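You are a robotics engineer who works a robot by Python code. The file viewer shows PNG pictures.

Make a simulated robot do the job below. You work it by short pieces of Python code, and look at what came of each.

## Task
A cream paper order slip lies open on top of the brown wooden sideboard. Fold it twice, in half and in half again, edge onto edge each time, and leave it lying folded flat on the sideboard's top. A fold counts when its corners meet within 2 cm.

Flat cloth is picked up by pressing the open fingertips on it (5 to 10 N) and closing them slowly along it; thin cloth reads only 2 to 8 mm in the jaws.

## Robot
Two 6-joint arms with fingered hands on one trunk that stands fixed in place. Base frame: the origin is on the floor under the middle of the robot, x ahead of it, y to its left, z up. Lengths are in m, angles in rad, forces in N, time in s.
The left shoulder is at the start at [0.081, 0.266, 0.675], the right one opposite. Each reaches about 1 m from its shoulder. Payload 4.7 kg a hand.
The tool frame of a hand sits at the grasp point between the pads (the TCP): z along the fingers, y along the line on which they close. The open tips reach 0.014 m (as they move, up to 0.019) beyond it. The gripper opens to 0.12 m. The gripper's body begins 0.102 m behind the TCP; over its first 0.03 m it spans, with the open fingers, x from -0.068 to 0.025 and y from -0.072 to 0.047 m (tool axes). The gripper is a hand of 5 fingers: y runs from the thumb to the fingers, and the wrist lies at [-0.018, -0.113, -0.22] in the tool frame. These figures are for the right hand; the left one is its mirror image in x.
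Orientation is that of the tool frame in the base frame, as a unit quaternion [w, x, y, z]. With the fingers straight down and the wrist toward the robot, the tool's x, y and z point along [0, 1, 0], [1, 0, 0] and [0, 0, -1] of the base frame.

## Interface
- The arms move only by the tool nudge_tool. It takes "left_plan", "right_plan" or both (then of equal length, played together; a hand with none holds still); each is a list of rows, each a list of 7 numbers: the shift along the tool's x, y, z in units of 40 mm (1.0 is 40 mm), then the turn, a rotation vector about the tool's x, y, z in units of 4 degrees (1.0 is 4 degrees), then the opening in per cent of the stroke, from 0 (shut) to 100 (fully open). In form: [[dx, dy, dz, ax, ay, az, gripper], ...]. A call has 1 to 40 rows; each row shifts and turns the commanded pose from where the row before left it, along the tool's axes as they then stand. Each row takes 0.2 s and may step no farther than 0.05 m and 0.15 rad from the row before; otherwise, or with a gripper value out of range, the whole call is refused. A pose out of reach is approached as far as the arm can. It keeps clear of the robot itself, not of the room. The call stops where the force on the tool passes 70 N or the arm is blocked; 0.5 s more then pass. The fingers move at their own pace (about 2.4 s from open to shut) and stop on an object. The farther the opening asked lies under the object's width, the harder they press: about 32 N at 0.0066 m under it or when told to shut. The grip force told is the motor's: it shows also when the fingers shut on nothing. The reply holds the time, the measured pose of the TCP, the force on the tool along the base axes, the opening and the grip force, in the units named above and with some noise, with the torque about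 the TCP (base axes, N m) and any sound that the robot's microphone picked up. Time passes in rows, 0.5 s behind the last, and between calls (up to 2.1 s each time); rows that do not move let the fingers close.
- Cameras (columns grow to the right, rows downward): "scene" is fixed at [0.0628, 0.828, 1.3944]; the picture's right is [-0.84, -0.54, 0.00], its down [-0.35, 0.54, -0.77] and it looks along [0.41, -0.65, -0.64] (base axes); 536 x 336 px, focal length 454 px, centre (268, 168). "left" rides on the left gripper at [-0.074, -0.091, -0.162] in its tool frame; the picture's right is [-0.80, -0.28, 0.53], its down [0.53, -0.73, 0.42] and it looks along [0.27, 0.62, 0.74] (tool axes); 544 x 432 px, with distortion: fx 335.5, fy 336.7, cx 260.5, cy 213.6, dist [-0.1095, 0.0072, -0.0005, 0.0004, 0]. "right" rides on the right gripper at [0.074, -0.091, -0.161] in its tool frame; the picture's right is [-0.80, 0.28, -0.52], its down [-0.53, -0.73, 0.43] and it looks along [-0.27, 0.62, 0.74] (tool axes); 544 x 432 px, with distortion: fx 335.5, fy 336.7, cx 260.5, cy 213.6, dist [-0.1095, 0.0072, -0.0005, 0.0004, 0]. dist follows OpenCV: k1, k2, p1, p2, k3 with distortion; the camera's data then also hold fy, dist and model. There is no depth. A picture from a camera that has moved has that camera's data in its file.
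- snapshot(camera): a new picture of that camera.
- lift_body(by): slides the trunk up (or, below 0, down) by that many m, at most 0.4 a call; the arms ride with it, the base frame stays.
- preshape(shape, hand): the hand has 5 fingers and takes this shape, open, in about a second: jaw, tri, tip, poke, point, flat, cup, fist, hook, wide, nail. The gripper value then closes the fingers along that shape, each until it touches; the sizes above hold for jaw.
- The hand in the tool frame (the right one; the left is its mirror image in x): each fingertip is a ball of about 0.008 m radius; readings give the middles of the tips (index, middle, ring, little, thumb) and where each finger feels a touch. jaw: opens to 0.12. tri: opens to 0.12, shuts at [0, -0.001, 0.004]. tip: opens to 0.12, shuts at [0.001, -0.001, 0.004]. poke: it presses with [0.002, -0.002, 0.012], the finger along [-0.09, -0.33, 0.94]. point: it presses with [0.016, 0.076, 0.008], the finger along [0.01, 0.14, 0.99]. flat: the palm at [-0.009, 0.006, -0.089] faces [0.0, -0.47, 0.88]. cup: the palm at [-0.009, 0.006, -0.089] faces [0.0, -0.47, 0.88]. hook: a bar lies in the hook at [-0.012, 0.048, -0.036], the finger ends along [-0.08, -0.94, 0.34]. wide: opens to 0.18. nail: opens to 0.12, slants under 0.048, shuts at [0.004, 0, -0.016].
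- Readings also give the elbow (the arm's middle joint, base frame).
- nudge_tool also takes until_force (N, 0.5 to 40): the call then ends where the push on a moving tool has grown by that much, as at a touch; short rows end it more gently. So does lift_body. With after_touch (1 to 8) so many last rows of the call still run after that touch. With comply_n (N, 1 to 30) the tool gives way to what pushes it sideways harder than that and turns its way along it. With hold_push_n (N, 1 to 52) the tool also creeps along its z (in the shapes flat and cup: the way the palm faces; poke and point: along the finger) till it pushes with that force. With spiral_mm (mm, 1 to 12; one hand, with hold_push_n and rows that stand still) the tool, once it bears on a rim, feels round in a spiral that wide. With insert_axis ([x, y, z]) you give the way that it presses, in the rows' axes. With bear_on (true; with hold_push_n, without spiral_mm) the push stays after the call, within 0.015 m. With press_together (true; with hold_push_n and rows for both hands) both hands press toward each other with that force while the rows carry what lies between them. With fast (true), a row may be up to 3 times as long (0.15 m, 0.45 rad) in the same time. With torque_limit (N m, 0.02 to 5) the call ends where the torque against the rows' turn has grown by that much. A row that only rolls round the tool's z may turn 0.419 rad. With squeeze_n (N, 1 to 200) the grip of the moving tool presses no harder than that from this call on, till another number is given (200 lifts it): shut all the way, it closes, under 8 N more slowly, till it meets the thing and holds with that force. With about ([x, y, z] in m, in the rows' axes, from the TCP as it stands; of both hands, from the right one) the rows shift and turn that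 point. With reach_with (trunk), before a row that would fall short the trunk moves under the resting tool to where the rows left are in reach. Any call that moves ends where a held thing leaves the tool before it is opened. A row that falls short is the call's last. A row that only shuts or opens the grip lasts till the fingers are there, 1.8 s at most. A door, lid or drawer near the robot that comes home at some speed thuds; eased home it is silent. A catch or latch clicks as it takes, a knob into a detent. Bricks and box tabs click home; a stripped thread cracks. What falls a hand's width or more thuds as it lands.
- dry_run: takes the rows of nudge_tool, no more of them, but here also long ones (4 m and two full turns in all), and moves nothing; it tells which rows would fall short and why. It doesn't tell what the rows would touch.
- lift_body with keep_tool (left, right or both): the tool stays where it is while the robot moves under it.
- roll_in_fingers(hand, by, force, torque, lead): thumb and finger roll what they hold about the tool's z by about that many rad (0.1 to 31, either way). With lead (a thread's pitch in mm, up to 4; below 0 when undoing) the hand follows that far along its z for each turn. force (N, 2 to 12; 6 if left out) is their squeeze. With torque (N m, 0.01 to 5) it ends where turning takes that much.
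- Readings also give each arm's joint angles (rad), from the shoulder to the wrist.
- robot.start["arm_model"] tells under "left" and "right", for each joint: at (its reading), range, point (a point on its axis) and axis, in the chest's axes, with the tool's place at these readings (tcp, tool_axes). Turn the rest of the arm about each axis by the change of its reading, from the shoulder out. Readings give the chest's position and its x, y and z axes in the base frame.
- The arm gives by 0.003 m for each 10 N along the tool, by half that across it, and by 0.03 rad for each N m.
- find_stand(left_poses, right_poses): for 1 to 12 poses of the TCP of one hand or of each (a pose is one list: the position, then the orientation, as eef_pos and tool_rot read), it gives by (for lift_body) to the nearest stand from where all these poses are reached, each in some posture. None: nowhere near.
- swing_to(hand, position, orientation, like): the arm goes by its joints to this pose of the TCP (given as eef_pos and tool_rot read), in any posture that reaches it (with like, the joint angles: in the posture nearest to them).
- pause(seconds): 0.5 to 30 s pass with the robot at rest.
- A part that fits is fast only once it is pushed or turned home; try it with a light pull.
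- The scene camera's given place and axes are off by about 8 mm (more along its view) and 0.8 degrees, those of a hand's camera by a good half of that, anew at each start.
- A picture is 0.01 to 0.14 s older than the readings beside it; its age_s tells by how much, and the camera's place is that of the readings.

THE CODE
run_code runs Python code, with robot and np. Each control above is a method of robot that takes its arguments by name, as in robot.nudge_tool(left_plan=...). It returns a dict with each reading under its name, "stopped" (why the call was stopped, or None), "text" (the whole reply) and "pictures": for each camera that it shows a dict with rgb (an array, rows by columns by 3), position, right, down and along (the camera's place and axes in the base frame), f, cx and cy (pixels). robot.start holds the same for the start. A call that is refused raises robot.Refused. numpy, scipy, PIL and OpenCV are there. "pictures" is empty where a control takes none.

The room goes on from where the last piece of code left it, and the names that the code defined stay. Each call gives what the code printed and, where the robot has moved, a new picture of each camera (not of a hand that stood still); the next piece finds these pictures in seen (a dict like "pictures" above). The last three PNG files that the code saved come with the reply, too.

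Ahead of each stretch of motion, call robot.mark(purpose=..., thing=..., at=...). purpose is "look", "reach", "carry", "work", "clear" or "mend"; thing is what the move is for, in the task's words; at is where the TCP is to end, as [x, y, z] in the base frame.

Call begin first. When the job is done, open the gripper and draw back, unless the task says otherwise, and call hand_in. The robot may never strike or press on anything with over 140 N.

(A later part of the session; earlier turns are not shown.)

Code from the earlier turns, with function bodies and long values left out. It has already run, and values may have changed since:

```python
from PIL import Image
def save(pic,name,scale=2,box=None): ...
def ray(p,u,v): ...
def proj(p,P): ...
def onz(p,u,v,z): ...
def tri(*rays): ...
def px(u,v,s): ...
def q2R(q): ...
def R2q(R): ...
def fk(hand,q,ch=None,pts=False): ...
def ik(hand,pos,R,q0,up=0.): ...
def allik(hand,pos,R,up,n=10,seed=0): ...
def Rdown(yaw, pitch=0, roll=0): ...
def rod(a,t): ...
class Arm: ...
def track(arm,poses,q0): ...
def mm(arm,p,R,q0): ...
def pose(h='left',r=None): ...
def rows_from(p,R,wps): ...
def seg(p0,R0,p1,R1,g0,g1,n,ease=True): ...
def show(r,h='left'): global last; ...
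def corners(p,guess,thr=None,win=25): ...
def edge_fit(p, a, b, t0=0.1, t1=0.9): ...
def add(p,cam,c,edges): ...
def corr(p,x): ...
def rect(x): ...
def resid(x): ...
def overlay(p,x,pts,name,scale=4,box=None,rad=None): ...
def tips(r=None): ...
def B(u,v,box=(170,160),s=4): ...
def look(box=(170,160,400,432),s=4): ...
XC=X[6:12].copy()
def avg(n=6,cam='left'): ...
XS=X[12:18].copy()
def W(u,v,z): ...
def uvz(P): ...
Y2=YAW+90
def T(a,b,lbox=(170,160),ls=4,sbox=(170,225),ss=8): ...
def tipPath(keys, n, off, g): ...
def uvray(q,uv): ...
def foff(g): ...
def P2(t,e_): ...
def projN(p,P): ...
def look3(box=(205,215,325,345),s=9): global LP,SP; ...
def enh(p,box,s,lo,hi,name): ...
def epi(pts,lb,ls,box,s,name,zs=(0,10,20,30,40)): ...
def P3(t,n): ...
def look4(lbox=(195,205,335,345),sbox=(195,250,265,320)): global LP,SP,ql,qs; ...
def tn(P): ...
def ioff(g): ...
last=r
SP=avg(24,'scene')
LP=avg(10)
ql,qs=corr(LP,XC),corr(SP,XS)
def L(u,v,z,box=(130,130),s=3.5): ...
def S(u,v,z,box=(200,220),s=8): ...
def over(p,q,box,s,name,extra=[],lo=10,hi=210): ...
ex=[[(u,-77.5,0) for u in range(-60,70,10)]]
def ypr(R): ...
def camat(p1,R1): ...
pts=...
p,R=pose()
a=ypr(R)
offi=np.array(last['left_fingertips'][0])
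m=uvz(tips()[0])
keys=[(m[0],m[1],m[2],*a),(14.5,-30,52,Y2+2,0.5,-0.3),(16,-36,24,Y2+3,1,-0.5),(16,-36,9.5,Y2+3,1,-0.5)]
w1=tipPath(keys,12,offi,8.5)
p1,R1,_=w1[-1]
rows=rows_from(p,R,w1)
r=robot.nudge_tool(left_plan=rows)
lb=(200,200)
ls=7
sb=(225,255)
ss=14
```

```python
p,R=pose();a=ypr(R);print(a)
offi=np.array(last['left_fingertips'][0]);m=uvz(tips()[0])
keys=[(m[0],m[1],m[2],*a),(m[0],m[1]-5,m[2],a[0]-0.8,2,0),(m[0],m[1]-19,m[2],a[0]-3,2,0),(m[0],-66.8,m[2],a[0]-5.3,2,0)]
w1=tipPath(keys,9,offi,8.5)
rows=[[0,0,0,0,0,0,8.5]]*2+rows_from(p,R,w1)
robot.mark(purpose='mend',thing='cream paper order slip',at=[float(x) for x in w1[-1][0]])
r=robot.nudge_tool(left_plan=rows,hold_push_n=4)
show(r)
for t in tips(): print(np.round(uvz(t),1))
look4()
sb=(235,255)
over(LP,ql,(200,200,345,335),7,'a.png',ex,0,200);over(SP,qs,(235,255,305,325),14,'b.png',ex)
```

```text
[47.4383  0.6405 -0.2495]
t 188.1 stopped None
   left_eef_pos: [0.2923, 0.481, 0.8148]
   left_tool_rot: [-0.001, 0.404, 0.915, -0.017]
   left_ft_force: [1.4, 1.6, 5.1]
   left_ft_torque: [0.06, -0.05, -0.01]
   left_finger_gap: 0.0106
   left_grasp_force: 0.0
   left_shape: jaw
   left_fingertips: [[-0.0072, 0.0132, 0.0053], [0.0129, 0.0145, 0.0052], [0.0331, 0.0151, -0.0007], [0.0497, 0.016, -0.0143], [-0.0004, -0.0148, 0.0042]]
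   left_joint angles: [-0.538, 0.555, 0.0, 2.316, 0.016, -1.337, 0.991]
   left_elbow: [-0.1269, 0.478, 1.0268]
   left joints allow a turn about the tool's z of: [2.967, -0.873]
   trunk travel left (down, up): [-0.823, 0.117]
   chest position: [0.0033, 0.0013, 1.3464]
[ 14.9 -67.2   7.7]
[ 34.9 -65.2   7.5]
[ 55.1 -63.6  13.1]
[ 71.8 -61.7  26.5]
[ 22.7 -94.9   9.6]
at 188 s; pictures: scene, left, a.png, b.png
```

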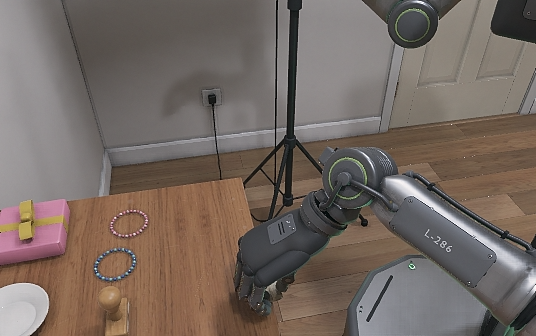

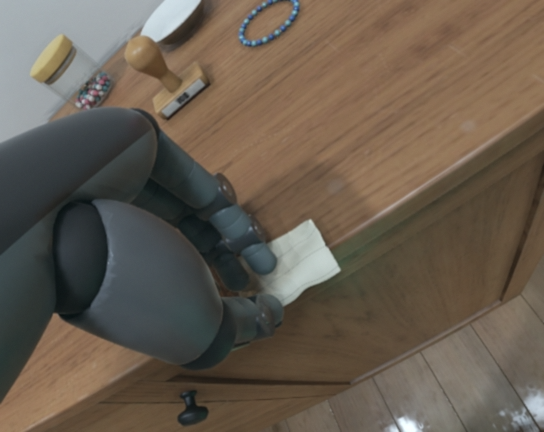

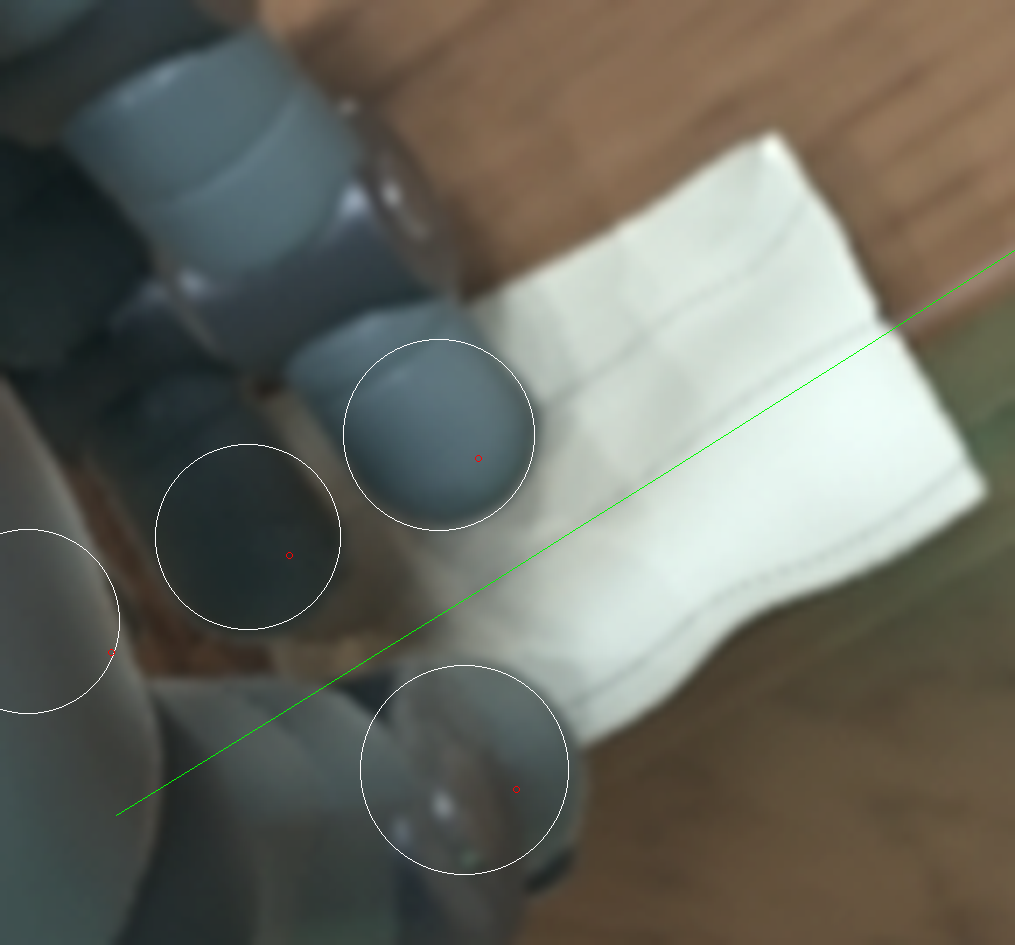

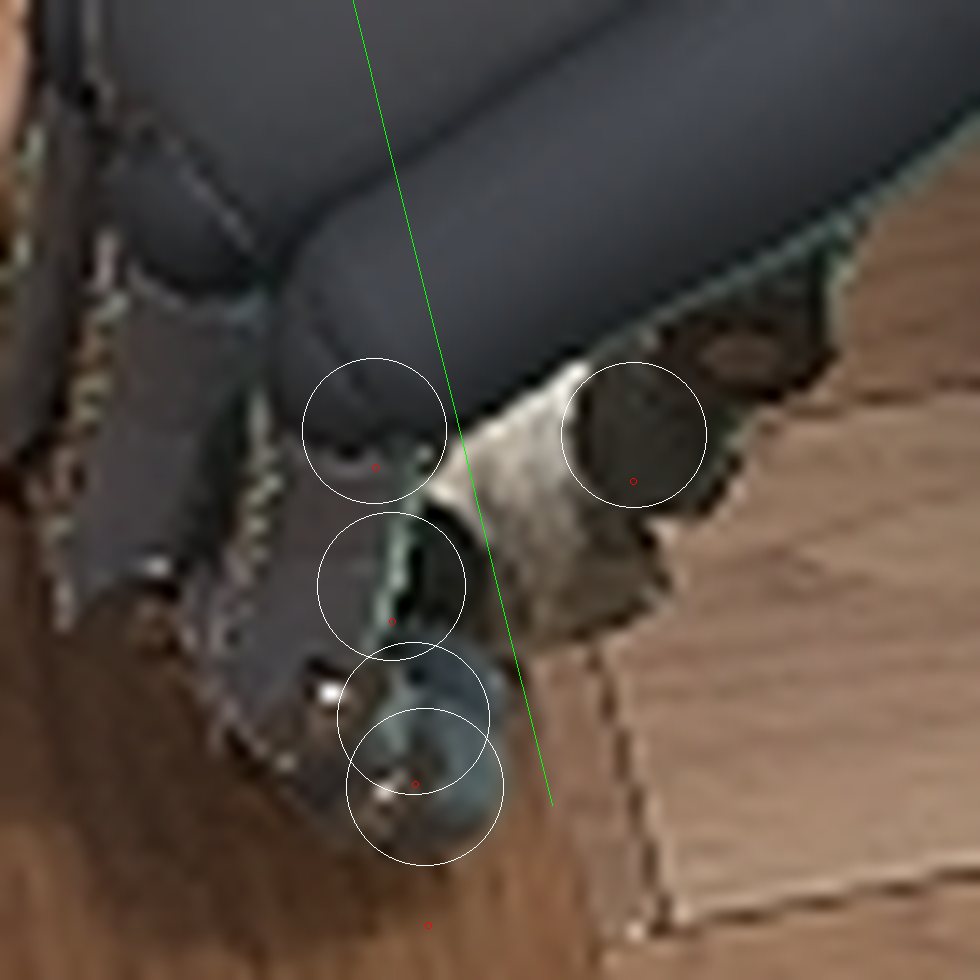

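```python
for z in (1,3): print(z,[L(*a,z,lb,ls) for a in [(988,495),(588,745)]],S(670,600,z,sb,ss))
p,R=pose();a=ypr(R);print(a)
offi=np.array(last['left_fingertips'][0]);m=uvz(tips()[0])
keys=[(m[0],m[1],m[2],*a),(m[0],-71.6,m[2],a[0]+1,-31,-1)]
w1=tipPath(keys,11,offi,8.5)
rows=rows_from(p,R,w1)+[[0,0,0,0,0,0,8.5]]*2
print(robot.dry_run(left_plan=rows)['text'].split('\n')[0])
robot.mark(purpose='mend',thing='cream paper order slip',at=[float(x) for x in w1[-1][0]])
r=robot.nudge_tool(left_plan=rows,hold_push_n=8)
show(r)
for t in tips(): print(np.round(uvz(t),1))
look4()
over(LP,ql,(200,200,345,335),7,'a.png',ex,0,180);over(SP,qs,(235,255,305,325),14,'b.png',ex)
```

```text
1 [array([-22. , -94.3,   1. ]), array([ 15.6, -94.8,   1. ])] [ 38.6 -95.4   1. ]
3 [array([-22.2, -95.1,   3. ]), array([ 14.9, -95.6,   3. ])] [ 39.9 -95.1   3. ]
[42.3433  1.8277 -0.682 ]
every row is in reach
t 191.1 stopped None
   left_eef_pos: [0.2874, 0.4764, 0.8063]
   left_tool_rot: [0.112, 0.385, 0.883, 0.244]
   left_ft_force: [-1.9, -1.2, 8.1]
   left_mean force: [-1.0, -1.5, 7.06]
   left_ft_torque: [0.1, -0.06, 0.0]
   left_finger_gap: 0.0109
   left_grasp_force: 0.1
   left_shape: jaw
   left_fingertips: [[-0.0071, 0.012, 0.0032], [0.0129, 0.0145, 0.0052], [0.0331, 0.0151, -0.0007], [0.0497, 0.016, -0.0143], [-0.0004, -0.0148, 0.0042]]
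   left_joint angles: [-0.721, 0.14, 0.0, 2.142, -0.916, -0.642, 1.264]
   left_elbow: [-0.1972, 0.3009, 1.0084]
   left joints allow a turn about the tool's z of: [3.316, -1.745]
   trunk travel left (down, up): [-0.823, 0.117]
   chest position: [0.0016, 0.0008, 1.3454]
[ 15.3 -75.    8.3]
[ 35.2 -71.2   7.7]
[ 55.6 -73.1  12.9]
[ 72.5 -78.8  24.8]
[ 22.6 -97.2  -6.4]
at 191 s; pictures: scene, left, a.png, b.png
```

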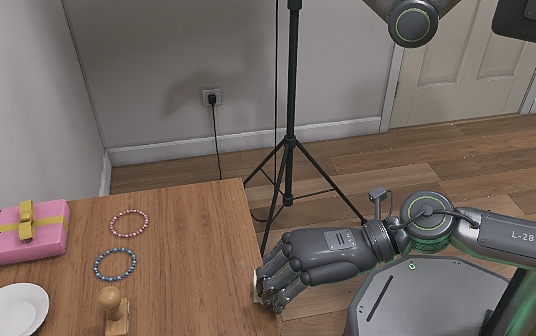

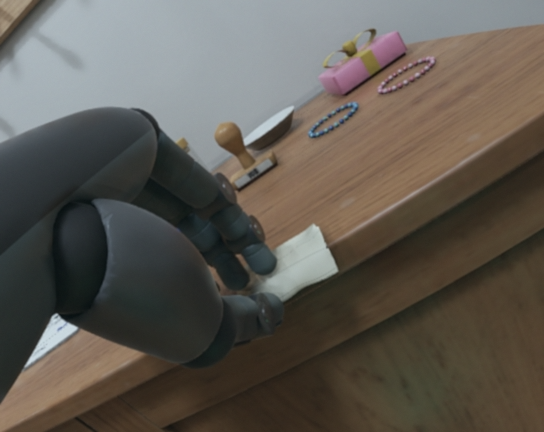

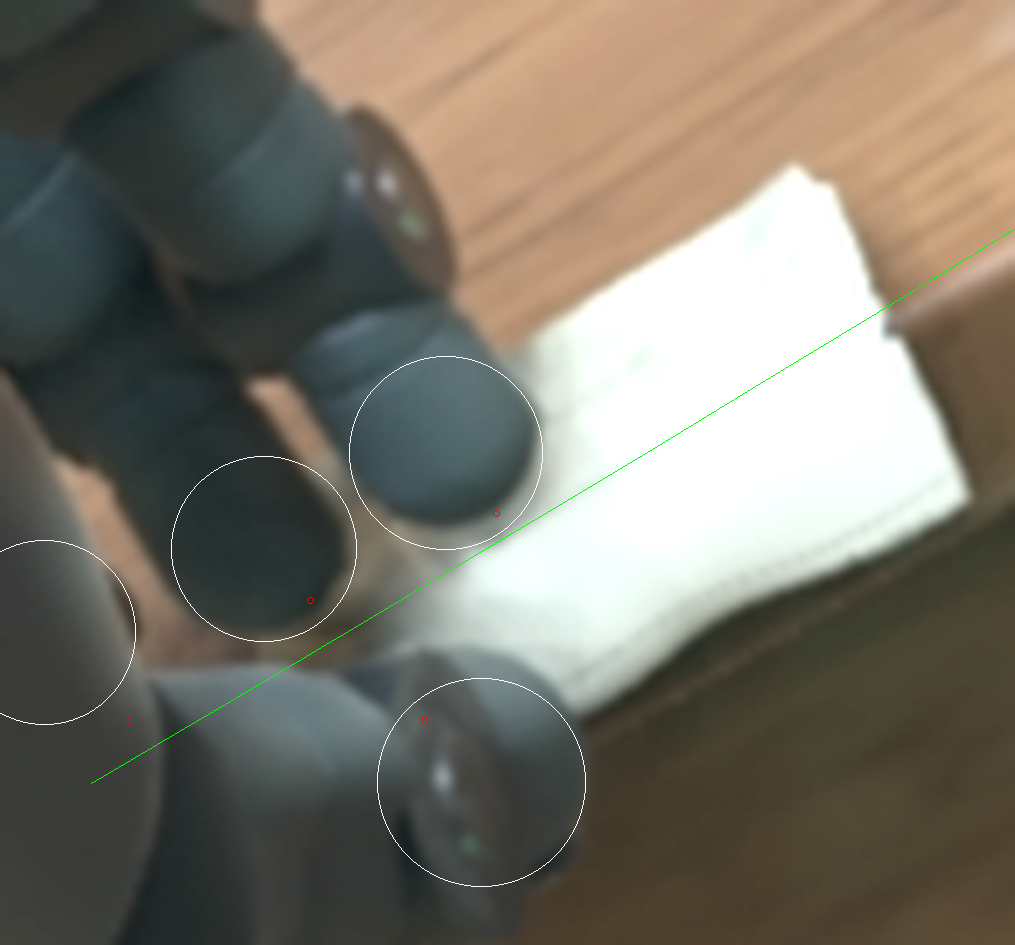

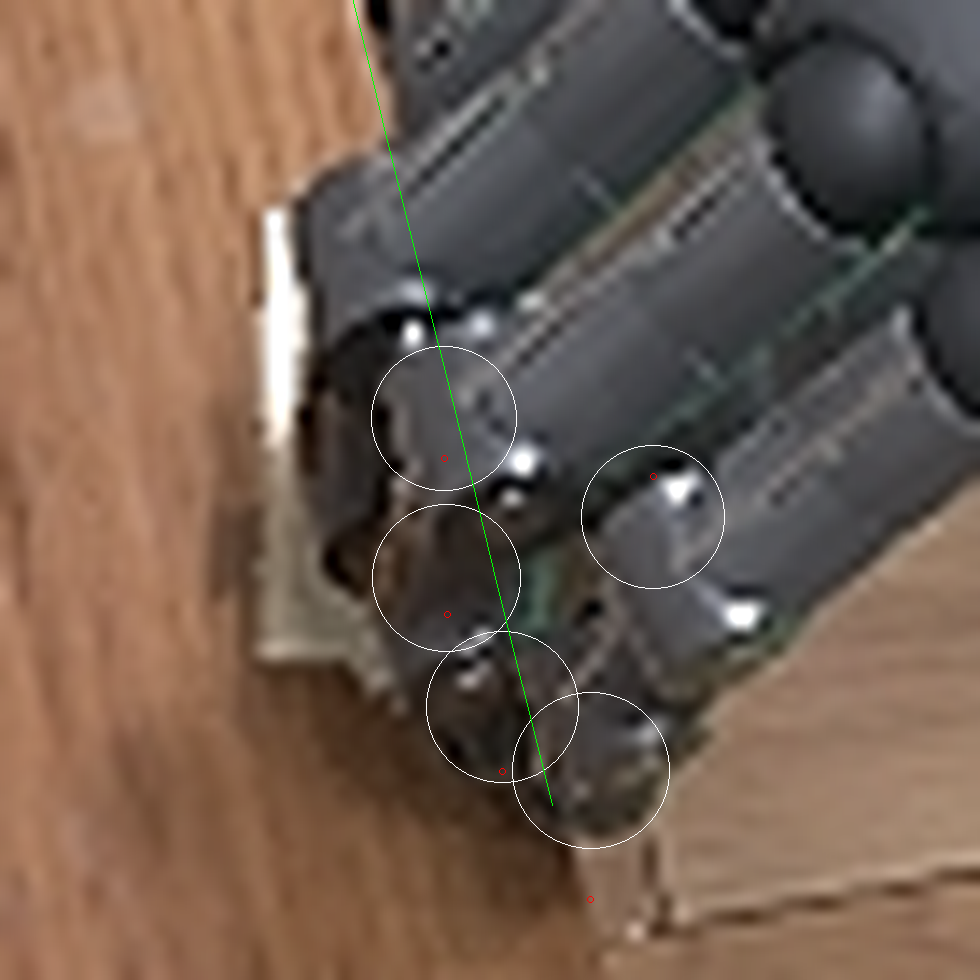

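```python
p,R=pose();a=ypr(R);print(a)
offi=np.array([-0.0071,0.013,0.005]);m=uvz(p+R@offi);print(m)
keys=[(m[0],m[1],m[2],*a),(m[0],m[1]+3,m[2]+0.5,a[0],-13,-0.7),(m[0],m[1]+9,m[2]+1,a[0],3,-0.5),(m[0]-1,m[1]+33,m[2]+1,a[0],4,-0.5),(m[0]-2,-12,m[2]+1,a[0],4,-0.5)]
w1=tipPath(keys,20,offi,8.5)
rows=rows_from(p,R,w1)
robot.mark(purpose='carry',thing='cream paper order slip',at=[float(x) for x in w1[-1][0]])
r=robot.nudge_tool(left_plan=rows,hold_push_n=4)
show(r)
for t in tips(): print(np.round(uvz(t),1))
look4()
over(LP,ql,(200,200,345,335),7,'a.png',ex,0,200);over(SP,qs,(210,255,280,325),14,'b.png',ex)
```

```text
[ 43.0692 -31.1411  -0.6636]
[ 15.2834 -73.1891   7.3141]
t 195.7 stopped None
   left_eef_pos: [0.3333, 0.5185, 0.8163]
   left_tool_rot: [-0.011, 0.397, 0.917, -0.036]
   left_ft_force: [-1.0, -0.7, 5.4]
   left_ft_torque: [-0.01, -0.03, -0.02]
   left_finger_gap: 0.0099
   left_grasp_force: 0.0
   left_shape: jaw
   left_fingertips: [[-0.0067, 0.0132, 0.0062], [0.0134, 0.0149, 0.0047], [0.0331, 0.0151, -0.0007], [0.0497, 0.016, -0.0143], [-0.0004, -0.0148, 0.0042]]
   left_joint angles: [-0.431, 0.698, 0.0, 2.206, 0.169, -1.354, 1.061]
   left_elbow: [-0.0723, 0.5337, 1.0424]
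   left joints allow a turn about the tool's z of: [2.967, -0.873]
   trunk travel left (down, up): [-0.823, 0.117]
   chest position: [0.0018, 0.0025, 1.3462]
[ 13.6 -11.9   7.7]
[33.7 -9.6  8.9]
[53.4 -8.6 14.1]
[70.  -6.3 27.4]
[ 20.6 -39.5  11.7]
at 196 s; pictures: scene, left, a.png, b.png
```

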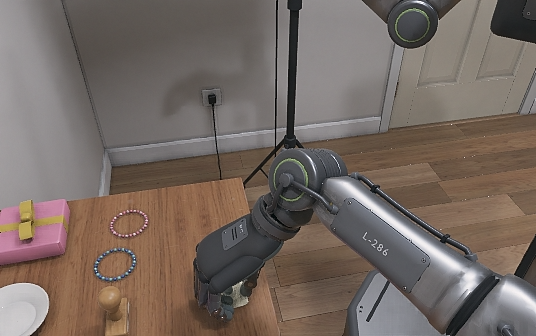

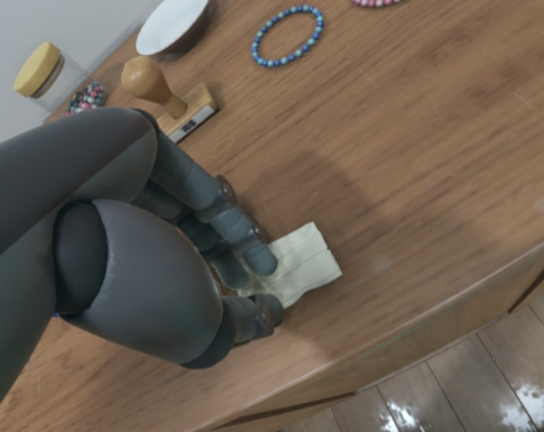

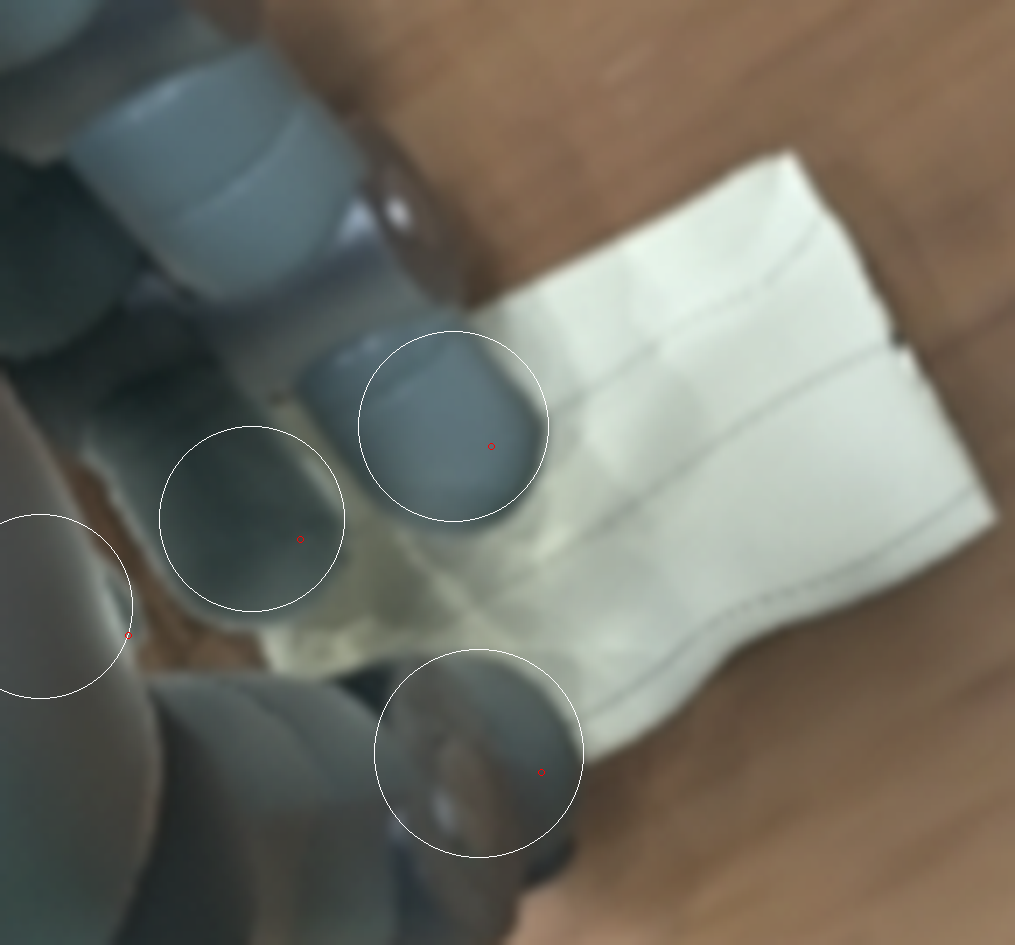

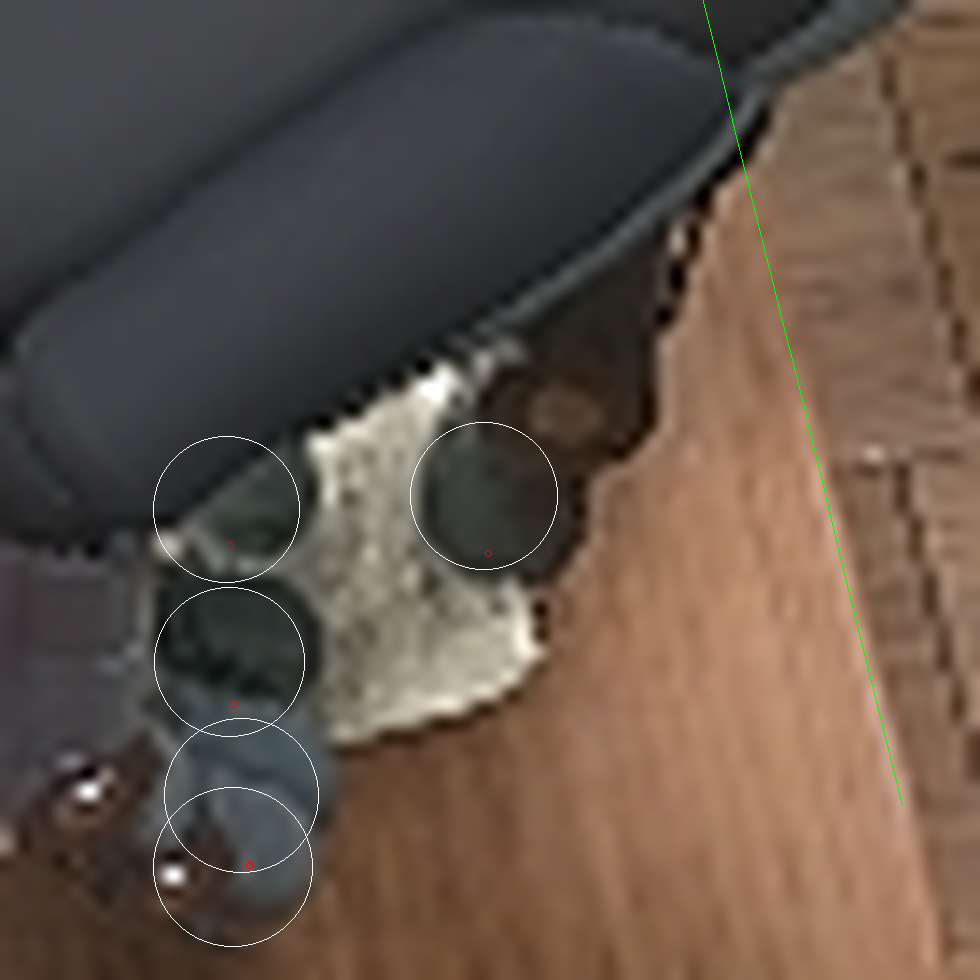

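```python
p,R=pose();a=ypr(R);m=uvz(p);print(m,a)
keys=[(m[0],m[1],m[2],*a,8.5),(m[0],m[1],40,a[0],3,0,8.5),(m[0]-5,m[1]+3,70,a[0],1,0,50),(8,-20,92,a[0],0,0,100)]
w1=tipPath(keys,12,np.zeros(3),8.5)
rows=rows_from(p,R,w1)
robot.mark(purpose='clear',thing='cream paper order slip',at=[float(x) for x in w1[-1][0]])
r=robot.nudge_tool(left_plan=rows)
show(r)
look4()
lb=(235,235);ls=7;sb=(205,255);ss=15
enh(LP,(235,235,375,375),7,40,240,'a.png');enh(SP,(205,255,270,320),15,30,255,'b.png')
```

```text
[ 20.6369 -24.4294  14.8   ] [43.1631  4.2877 -0.4833]
t 198.8 stopped None
   left_eef_pos: [0.3448, 0.5124, 0.8903]
   left_tool_rot: [0.001, 0.4, 0.917, -0.002]
   left_ft_force: [0.4, -0.9, 0.8]
   left_ft_torque: [-0.02, -0.05, 0.01]
   left_finger_gap: 0.0755
   left_grasp_force: 0.0
   left_shape: jaw
   left_fingertips: [[-0.0076, 0.0466, 0.0049], [0.0133, 0.0476, 0.005], [0.0331, 0.0468, 0.001], [0.0519, 0.0488, -0.0145], [0.0011, -0.0473, 0.0038]]
   left_joint angles: [-0.4, 0.808, 0.0, 2.389, 0.178, -1.52, 1.159]
   left_elbow: [-0.0521, 0.5688, 1.0709]
   left joints allow a turn about the tool's z of: [2.967, -0.524]
   trunk travel left (down, up): [-0.823, 0.117]
   chest position: [0.0024, 0.0034, 1.346]
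at 199 s; pictures: scene, left, a.png, b.png
```

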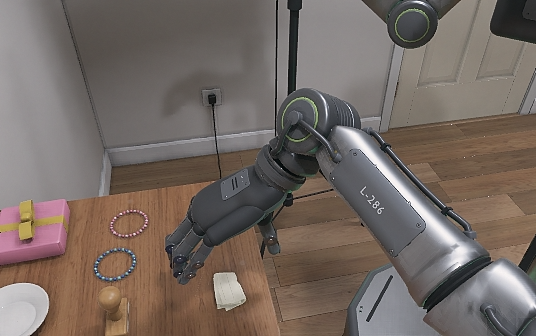

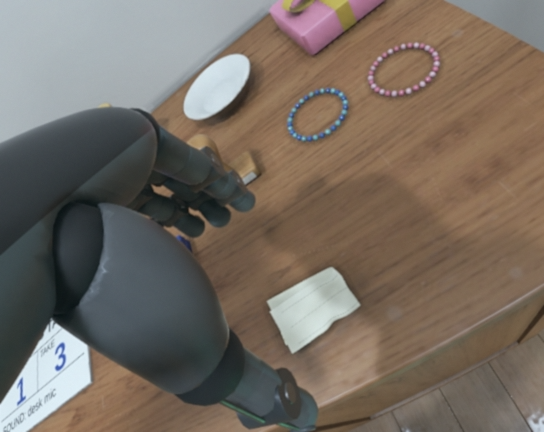

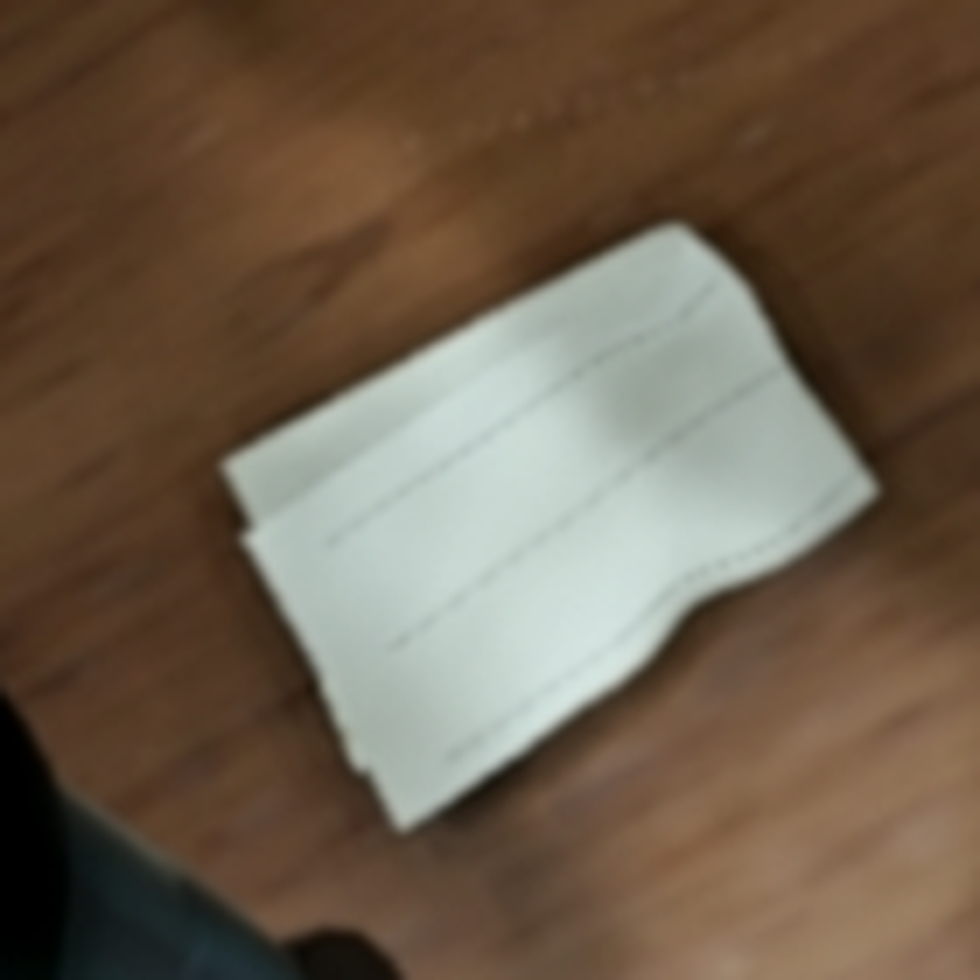

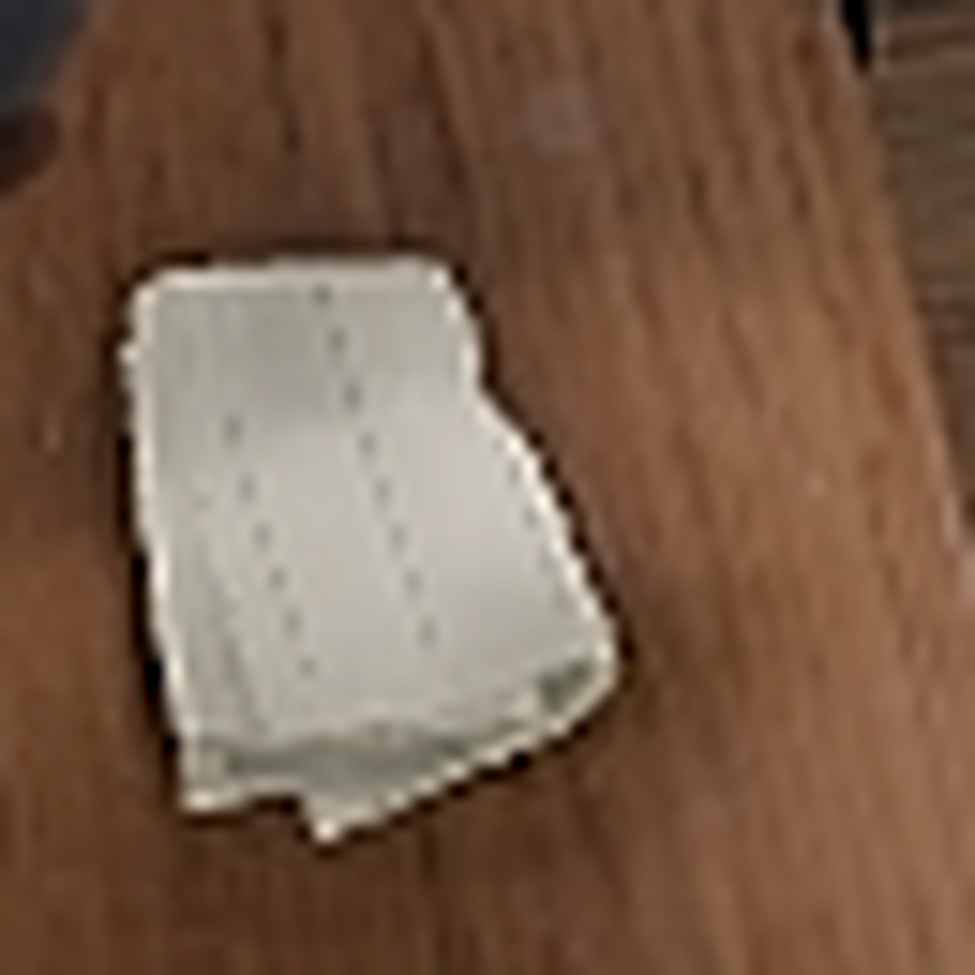

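```python
SP=avg(30,'scene');LP=avg(12);ql,qs=corr(LP,XC),corr(SP,XS)
pts={'top -u':((680,220),(140,283)),'crease -u':((882,490),(445,268)),'crease far':((403,835),(618,660)),'top outer':((240,538),(268,748)),'top inner':((220,465),(182,750))}
for k,(a_,b_) in pts.items(): print(k,T(a_,b_,lb,ls,sb,ss))
for z in (0,1,3): print(z,'low inner',S(187,810,z,sb,ss),'low outer',S(322,840,z,sb,ss))
enh(SP,(212,290,252,316),24,60,230,'b.png')
epi([(680,220),(882,490),(403,835),(240,538),(220,465),(358,772)],lb,ls,(205,255,270,320),15,'c.png',zs=(0,10,20))
enh(LP,(255,255,370,365),8.5,100,230,'a.png')
```

```text
top -u (array([-20.7,   2.8,  11.3]), np.float64(0.8))
crease -u (array([-24.4, -29.7,   0.1]), np.float64(0.7))
crease far (array([ 35. , -39.5,  10. ]), np.float64(0.1))
top outer (array([39.6, -3.3, 13.2]), np.float64(0.6))
top inner (array([38.5,  5.1, 14.1]), np.float64(0.7))
0 low inner [36.4  4.8  0. ] low outer [42.6 -8.   0. ]
1 low inner [37.1  4.8  1. ] low outer [43.3 -7.9  1. ]
3 low inner [38.4  4.8  3. ] low outer [44.6 -7.9  3. ]
at 199 s; pictures: b.png, c.png, a.png
```

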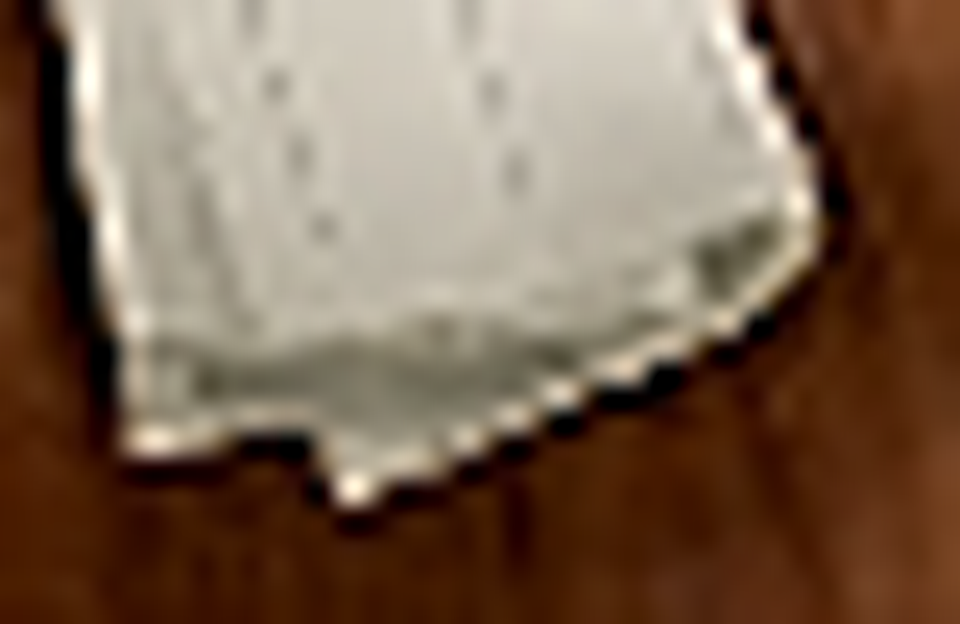

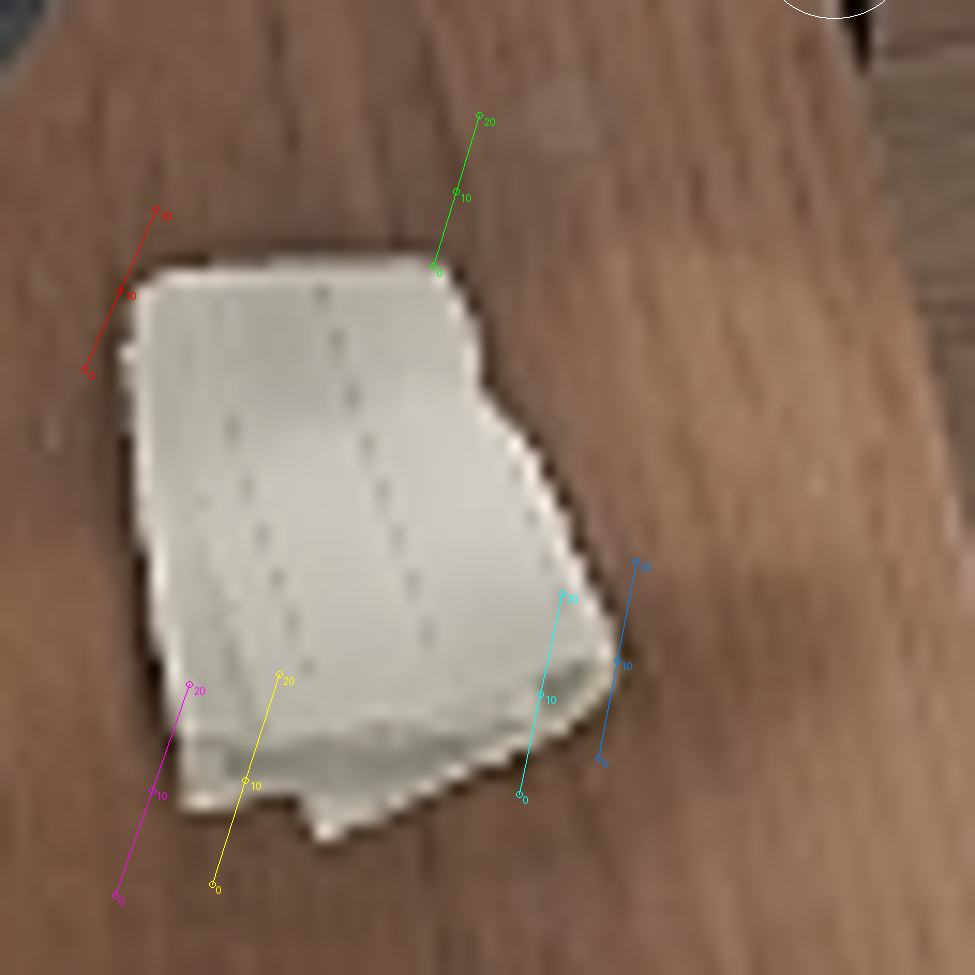

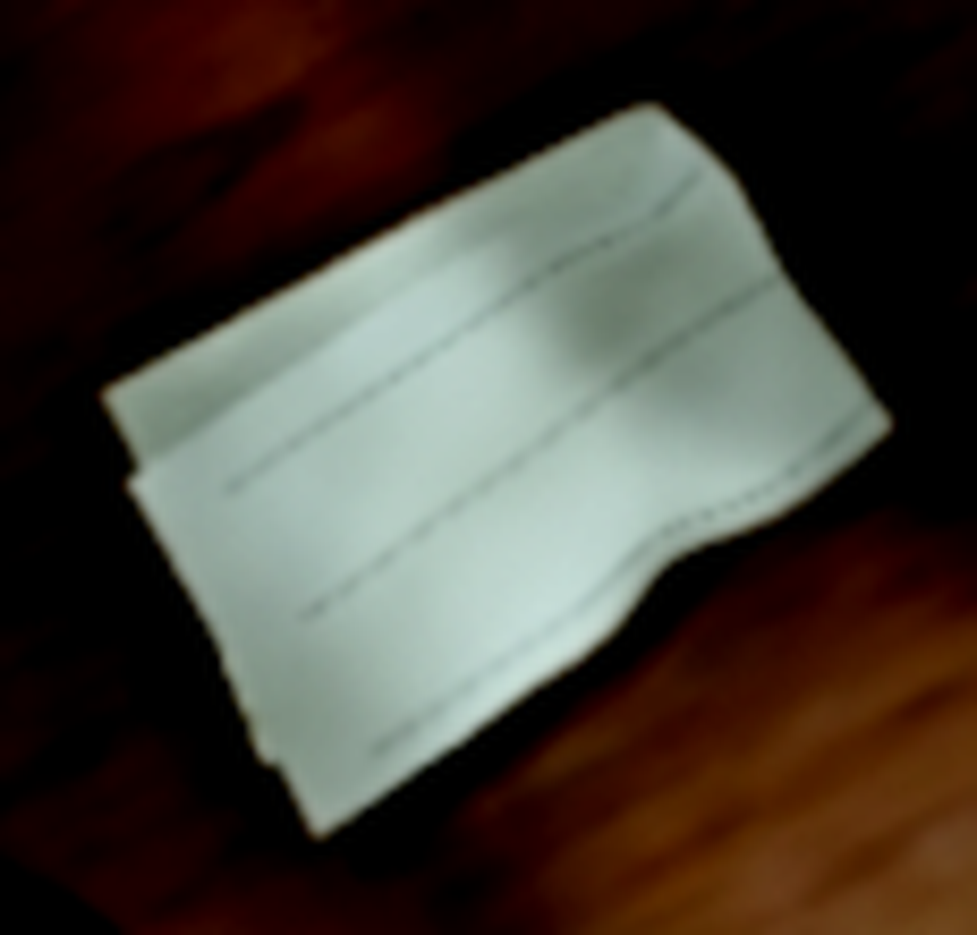

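```python
import cv2
def avgp(n,cam):
    ps=[robot.snapshot(camera=cam)['pictures'][cam] for _ in range(n)];p=dict(ps[-1])
    p['rgbf']=np.mean([x['rgb'] for x in ps],0);p['rgb']=p['rgbf'].astype(np.uint8)
    for k in ('position','right','down','along'): p[k]=np.mean([x[k] for x in ps],0)
    print(cam,np.std([x['position'] for x in ps],0)*1000,np.degrees(np.std([x['along'] for x in ps],0)))
    return p
SP=avgp(30,'scene');LP=avgp(20,'left');ql,qs=corr(LP,XC),corr(SP,XS)
def warp(p,q,us,vs,z=0):
    M=np.array([[proj(q,W(u,v,z)) for u in us] for v in vs],np.float32)
    return cv2.remap(p['rgbf'].astype(np.float32),M[...,0],M[...,1],cv2.INTER_CUBIC)
us=np.arange(-130,120,1.0);vs=np.arange(-90,130,1.0)
wl=warp(LP,ql,us,vs);ws=warp(SP,qs,us,vs)
def nrm(w):
    g=w.mean(2);g=cv2.GaussianBlur(g,(0,0),1.2);g=g-cv2.GaussianBlur(g,(0,0),10);return np.clip(128+g*10,0,255).astype(np.uint8)
Image.fromarray(np.hstack([nrm(wl),nrm(ws)])).resize((1500,660),Image.BICUBIC).save('a.png')
Image.fromarray(np.clip(np.hstack([wl,ws]),0,255).astype(np.uint8)).resize((1500,660),Image.BICUBIC).save('b.png')
for k,(a_,b_) in pts.items(): print(k,T(a_,b_,lb,ls,sb,ss))
```

```text
scene [0. 0. 0.] [0. 0. 0.]
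left [0. 0. 0.] [0. 0. 0.]
top -u (array([-20.7,   2.8,  11.3]), np.float64(0.8))
crease -u (array([-24.4, -29.7,   0.1]), np.float64(0.7))
crease far (array([ 35. , -39.5,  10. ]), np.float64(0.1))
top outer (array([39.6, -3.3, 13.2]), np.float64(0.6))
top inner (array([38.5,  5.1, 14.1]), np.float64(0.7))
at 199 s; pictures: a.png, b.png
```

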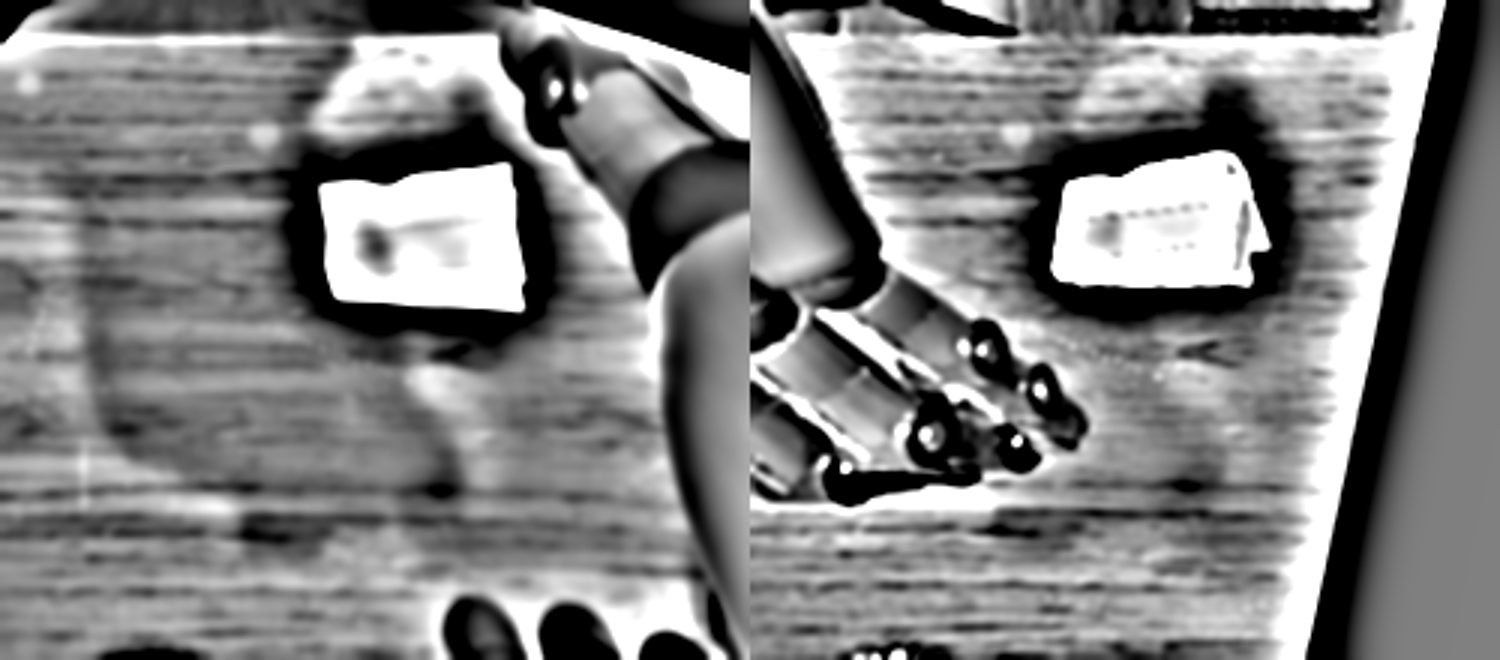

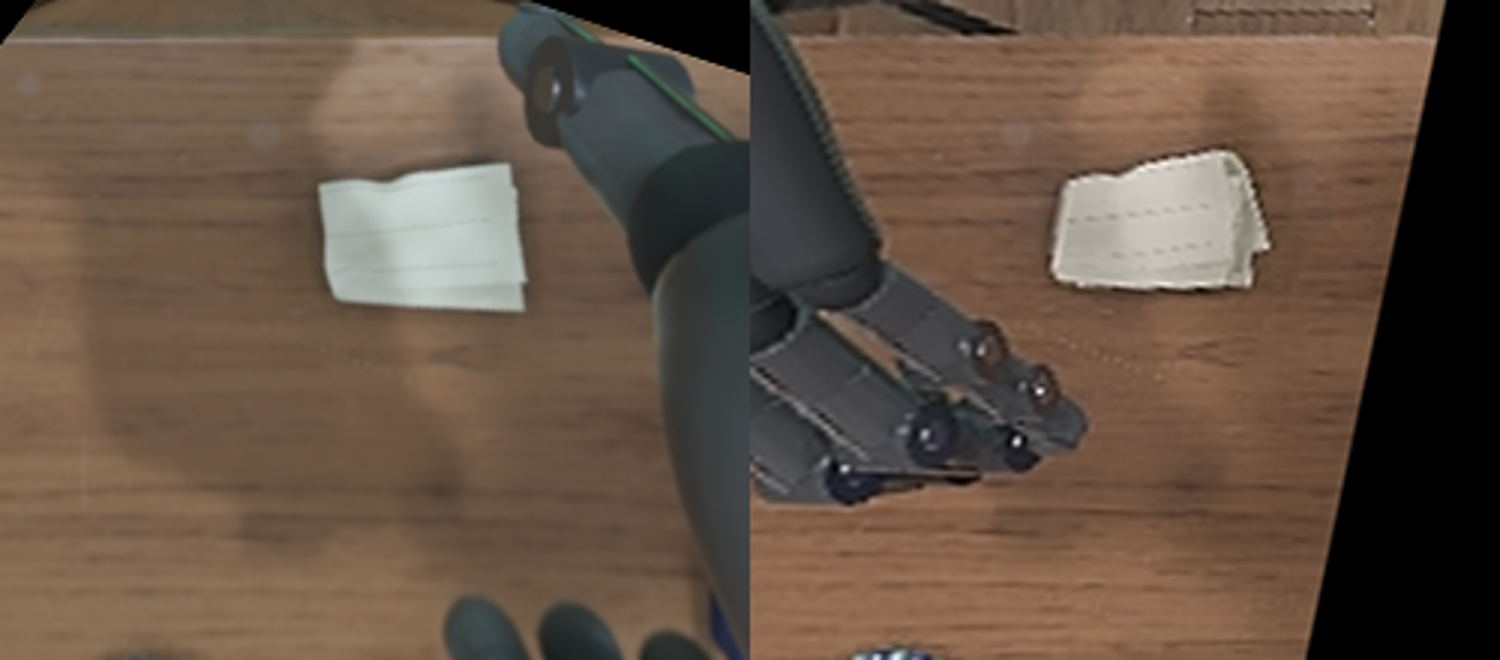

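```python
r=robot.snapshot(camera='left');print([k for k in r.keys()][:12])
p,R=pose();a=ypr(R);m=uvz(p);print(m,a)
o25=foff(25);print(o25)
Rf=Rdown(Y2+2,5,-2)
pf=W(27.7,-26.5,13)-Rf@o25;mf=uvz(pf);print(mf)
keys=[(m[0],m[1],m[2],*a,70),((m[0]+mf[0])/2+3,(m[1]+mf[1])/2-5,60,Y2+1,3,-1,35),(mf[0],mf[1],mf[2]+14,Y2+2,5,-2,25),(mf[0],mf[1],mf[2],Y2+2,5,-2,25)]
w1=tipPath(keys,13,np.zeros(3),25)
w1=[(a_,b_,25) for a_,b_,_ in w1]
rows=rows_from(p,R,w1)
robot.mark(purpose='reach',thing='cream paper order slip',at=[float(x) for x in w1[-1][0]])
r=robot.nudge_tool(left_plan=rows)
show(r)
for t in tips(): print(np.round(uvz(t),1))
look4()
over(LP,ql,(190,180,345,335),6.3,'a.png',ex,0,200);over(SP,qs,(205,255,275,325),14,'b.png',ex)
```

```text
['stopped', 'text', 'taken', 'pictures']
[  8.2257 -20.5023  88.8   ] [42.8656  0.1642 -0.1966]
[0.0135 0.023  0.0043]
[ 13.5813 -48.5176  19.755 ]
t 202.4 stopped None
   left_eef_pos: [0.321, 0.4988, 0.8218]
   left_tool_rot: [-0.001, 0.369, 0.928, -0.046]
   left_ft_force: [0.5, -0.4, 0.3]
   left_ft_torque: [0.01, 0.02, 0.01]
   left_finger_gap: 0.0308
   left_grasp_force: 0.0
   left_shape: jaw
   left_fingertips: [[-0.0066, 0.0235, 0.0041], [0.0134, 0.0231, 0.0048], [0.0335, 0.0242, -0.0001], [0.05, 0.0265, -0.015], [0.0001, -0.0251, 0.0027]]
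   left_joint angles: [-0.445, 0.651, 0.0, 2.269, 0.134, -1.422, 1.107]
   left_elbow: [-0.0833, 0.518, 1.0333]
   left joints allow a turn about the tool's z of: [3.142, -0.698]
   trunk travel left (down, up): [-0.823, 0.117]
   chest position: [0.0022, 0.0032, 1.346]
[  9.3 -23.7  14.4]
[ 29.2 -24.9  13.1]
[ 49.5 -24.2  17.2]
[ 66.6 -21.3  31.3]
[ 14.3 -72.2  19.8]
at 202 s; pictures: scene, left, a.png, b.png
```

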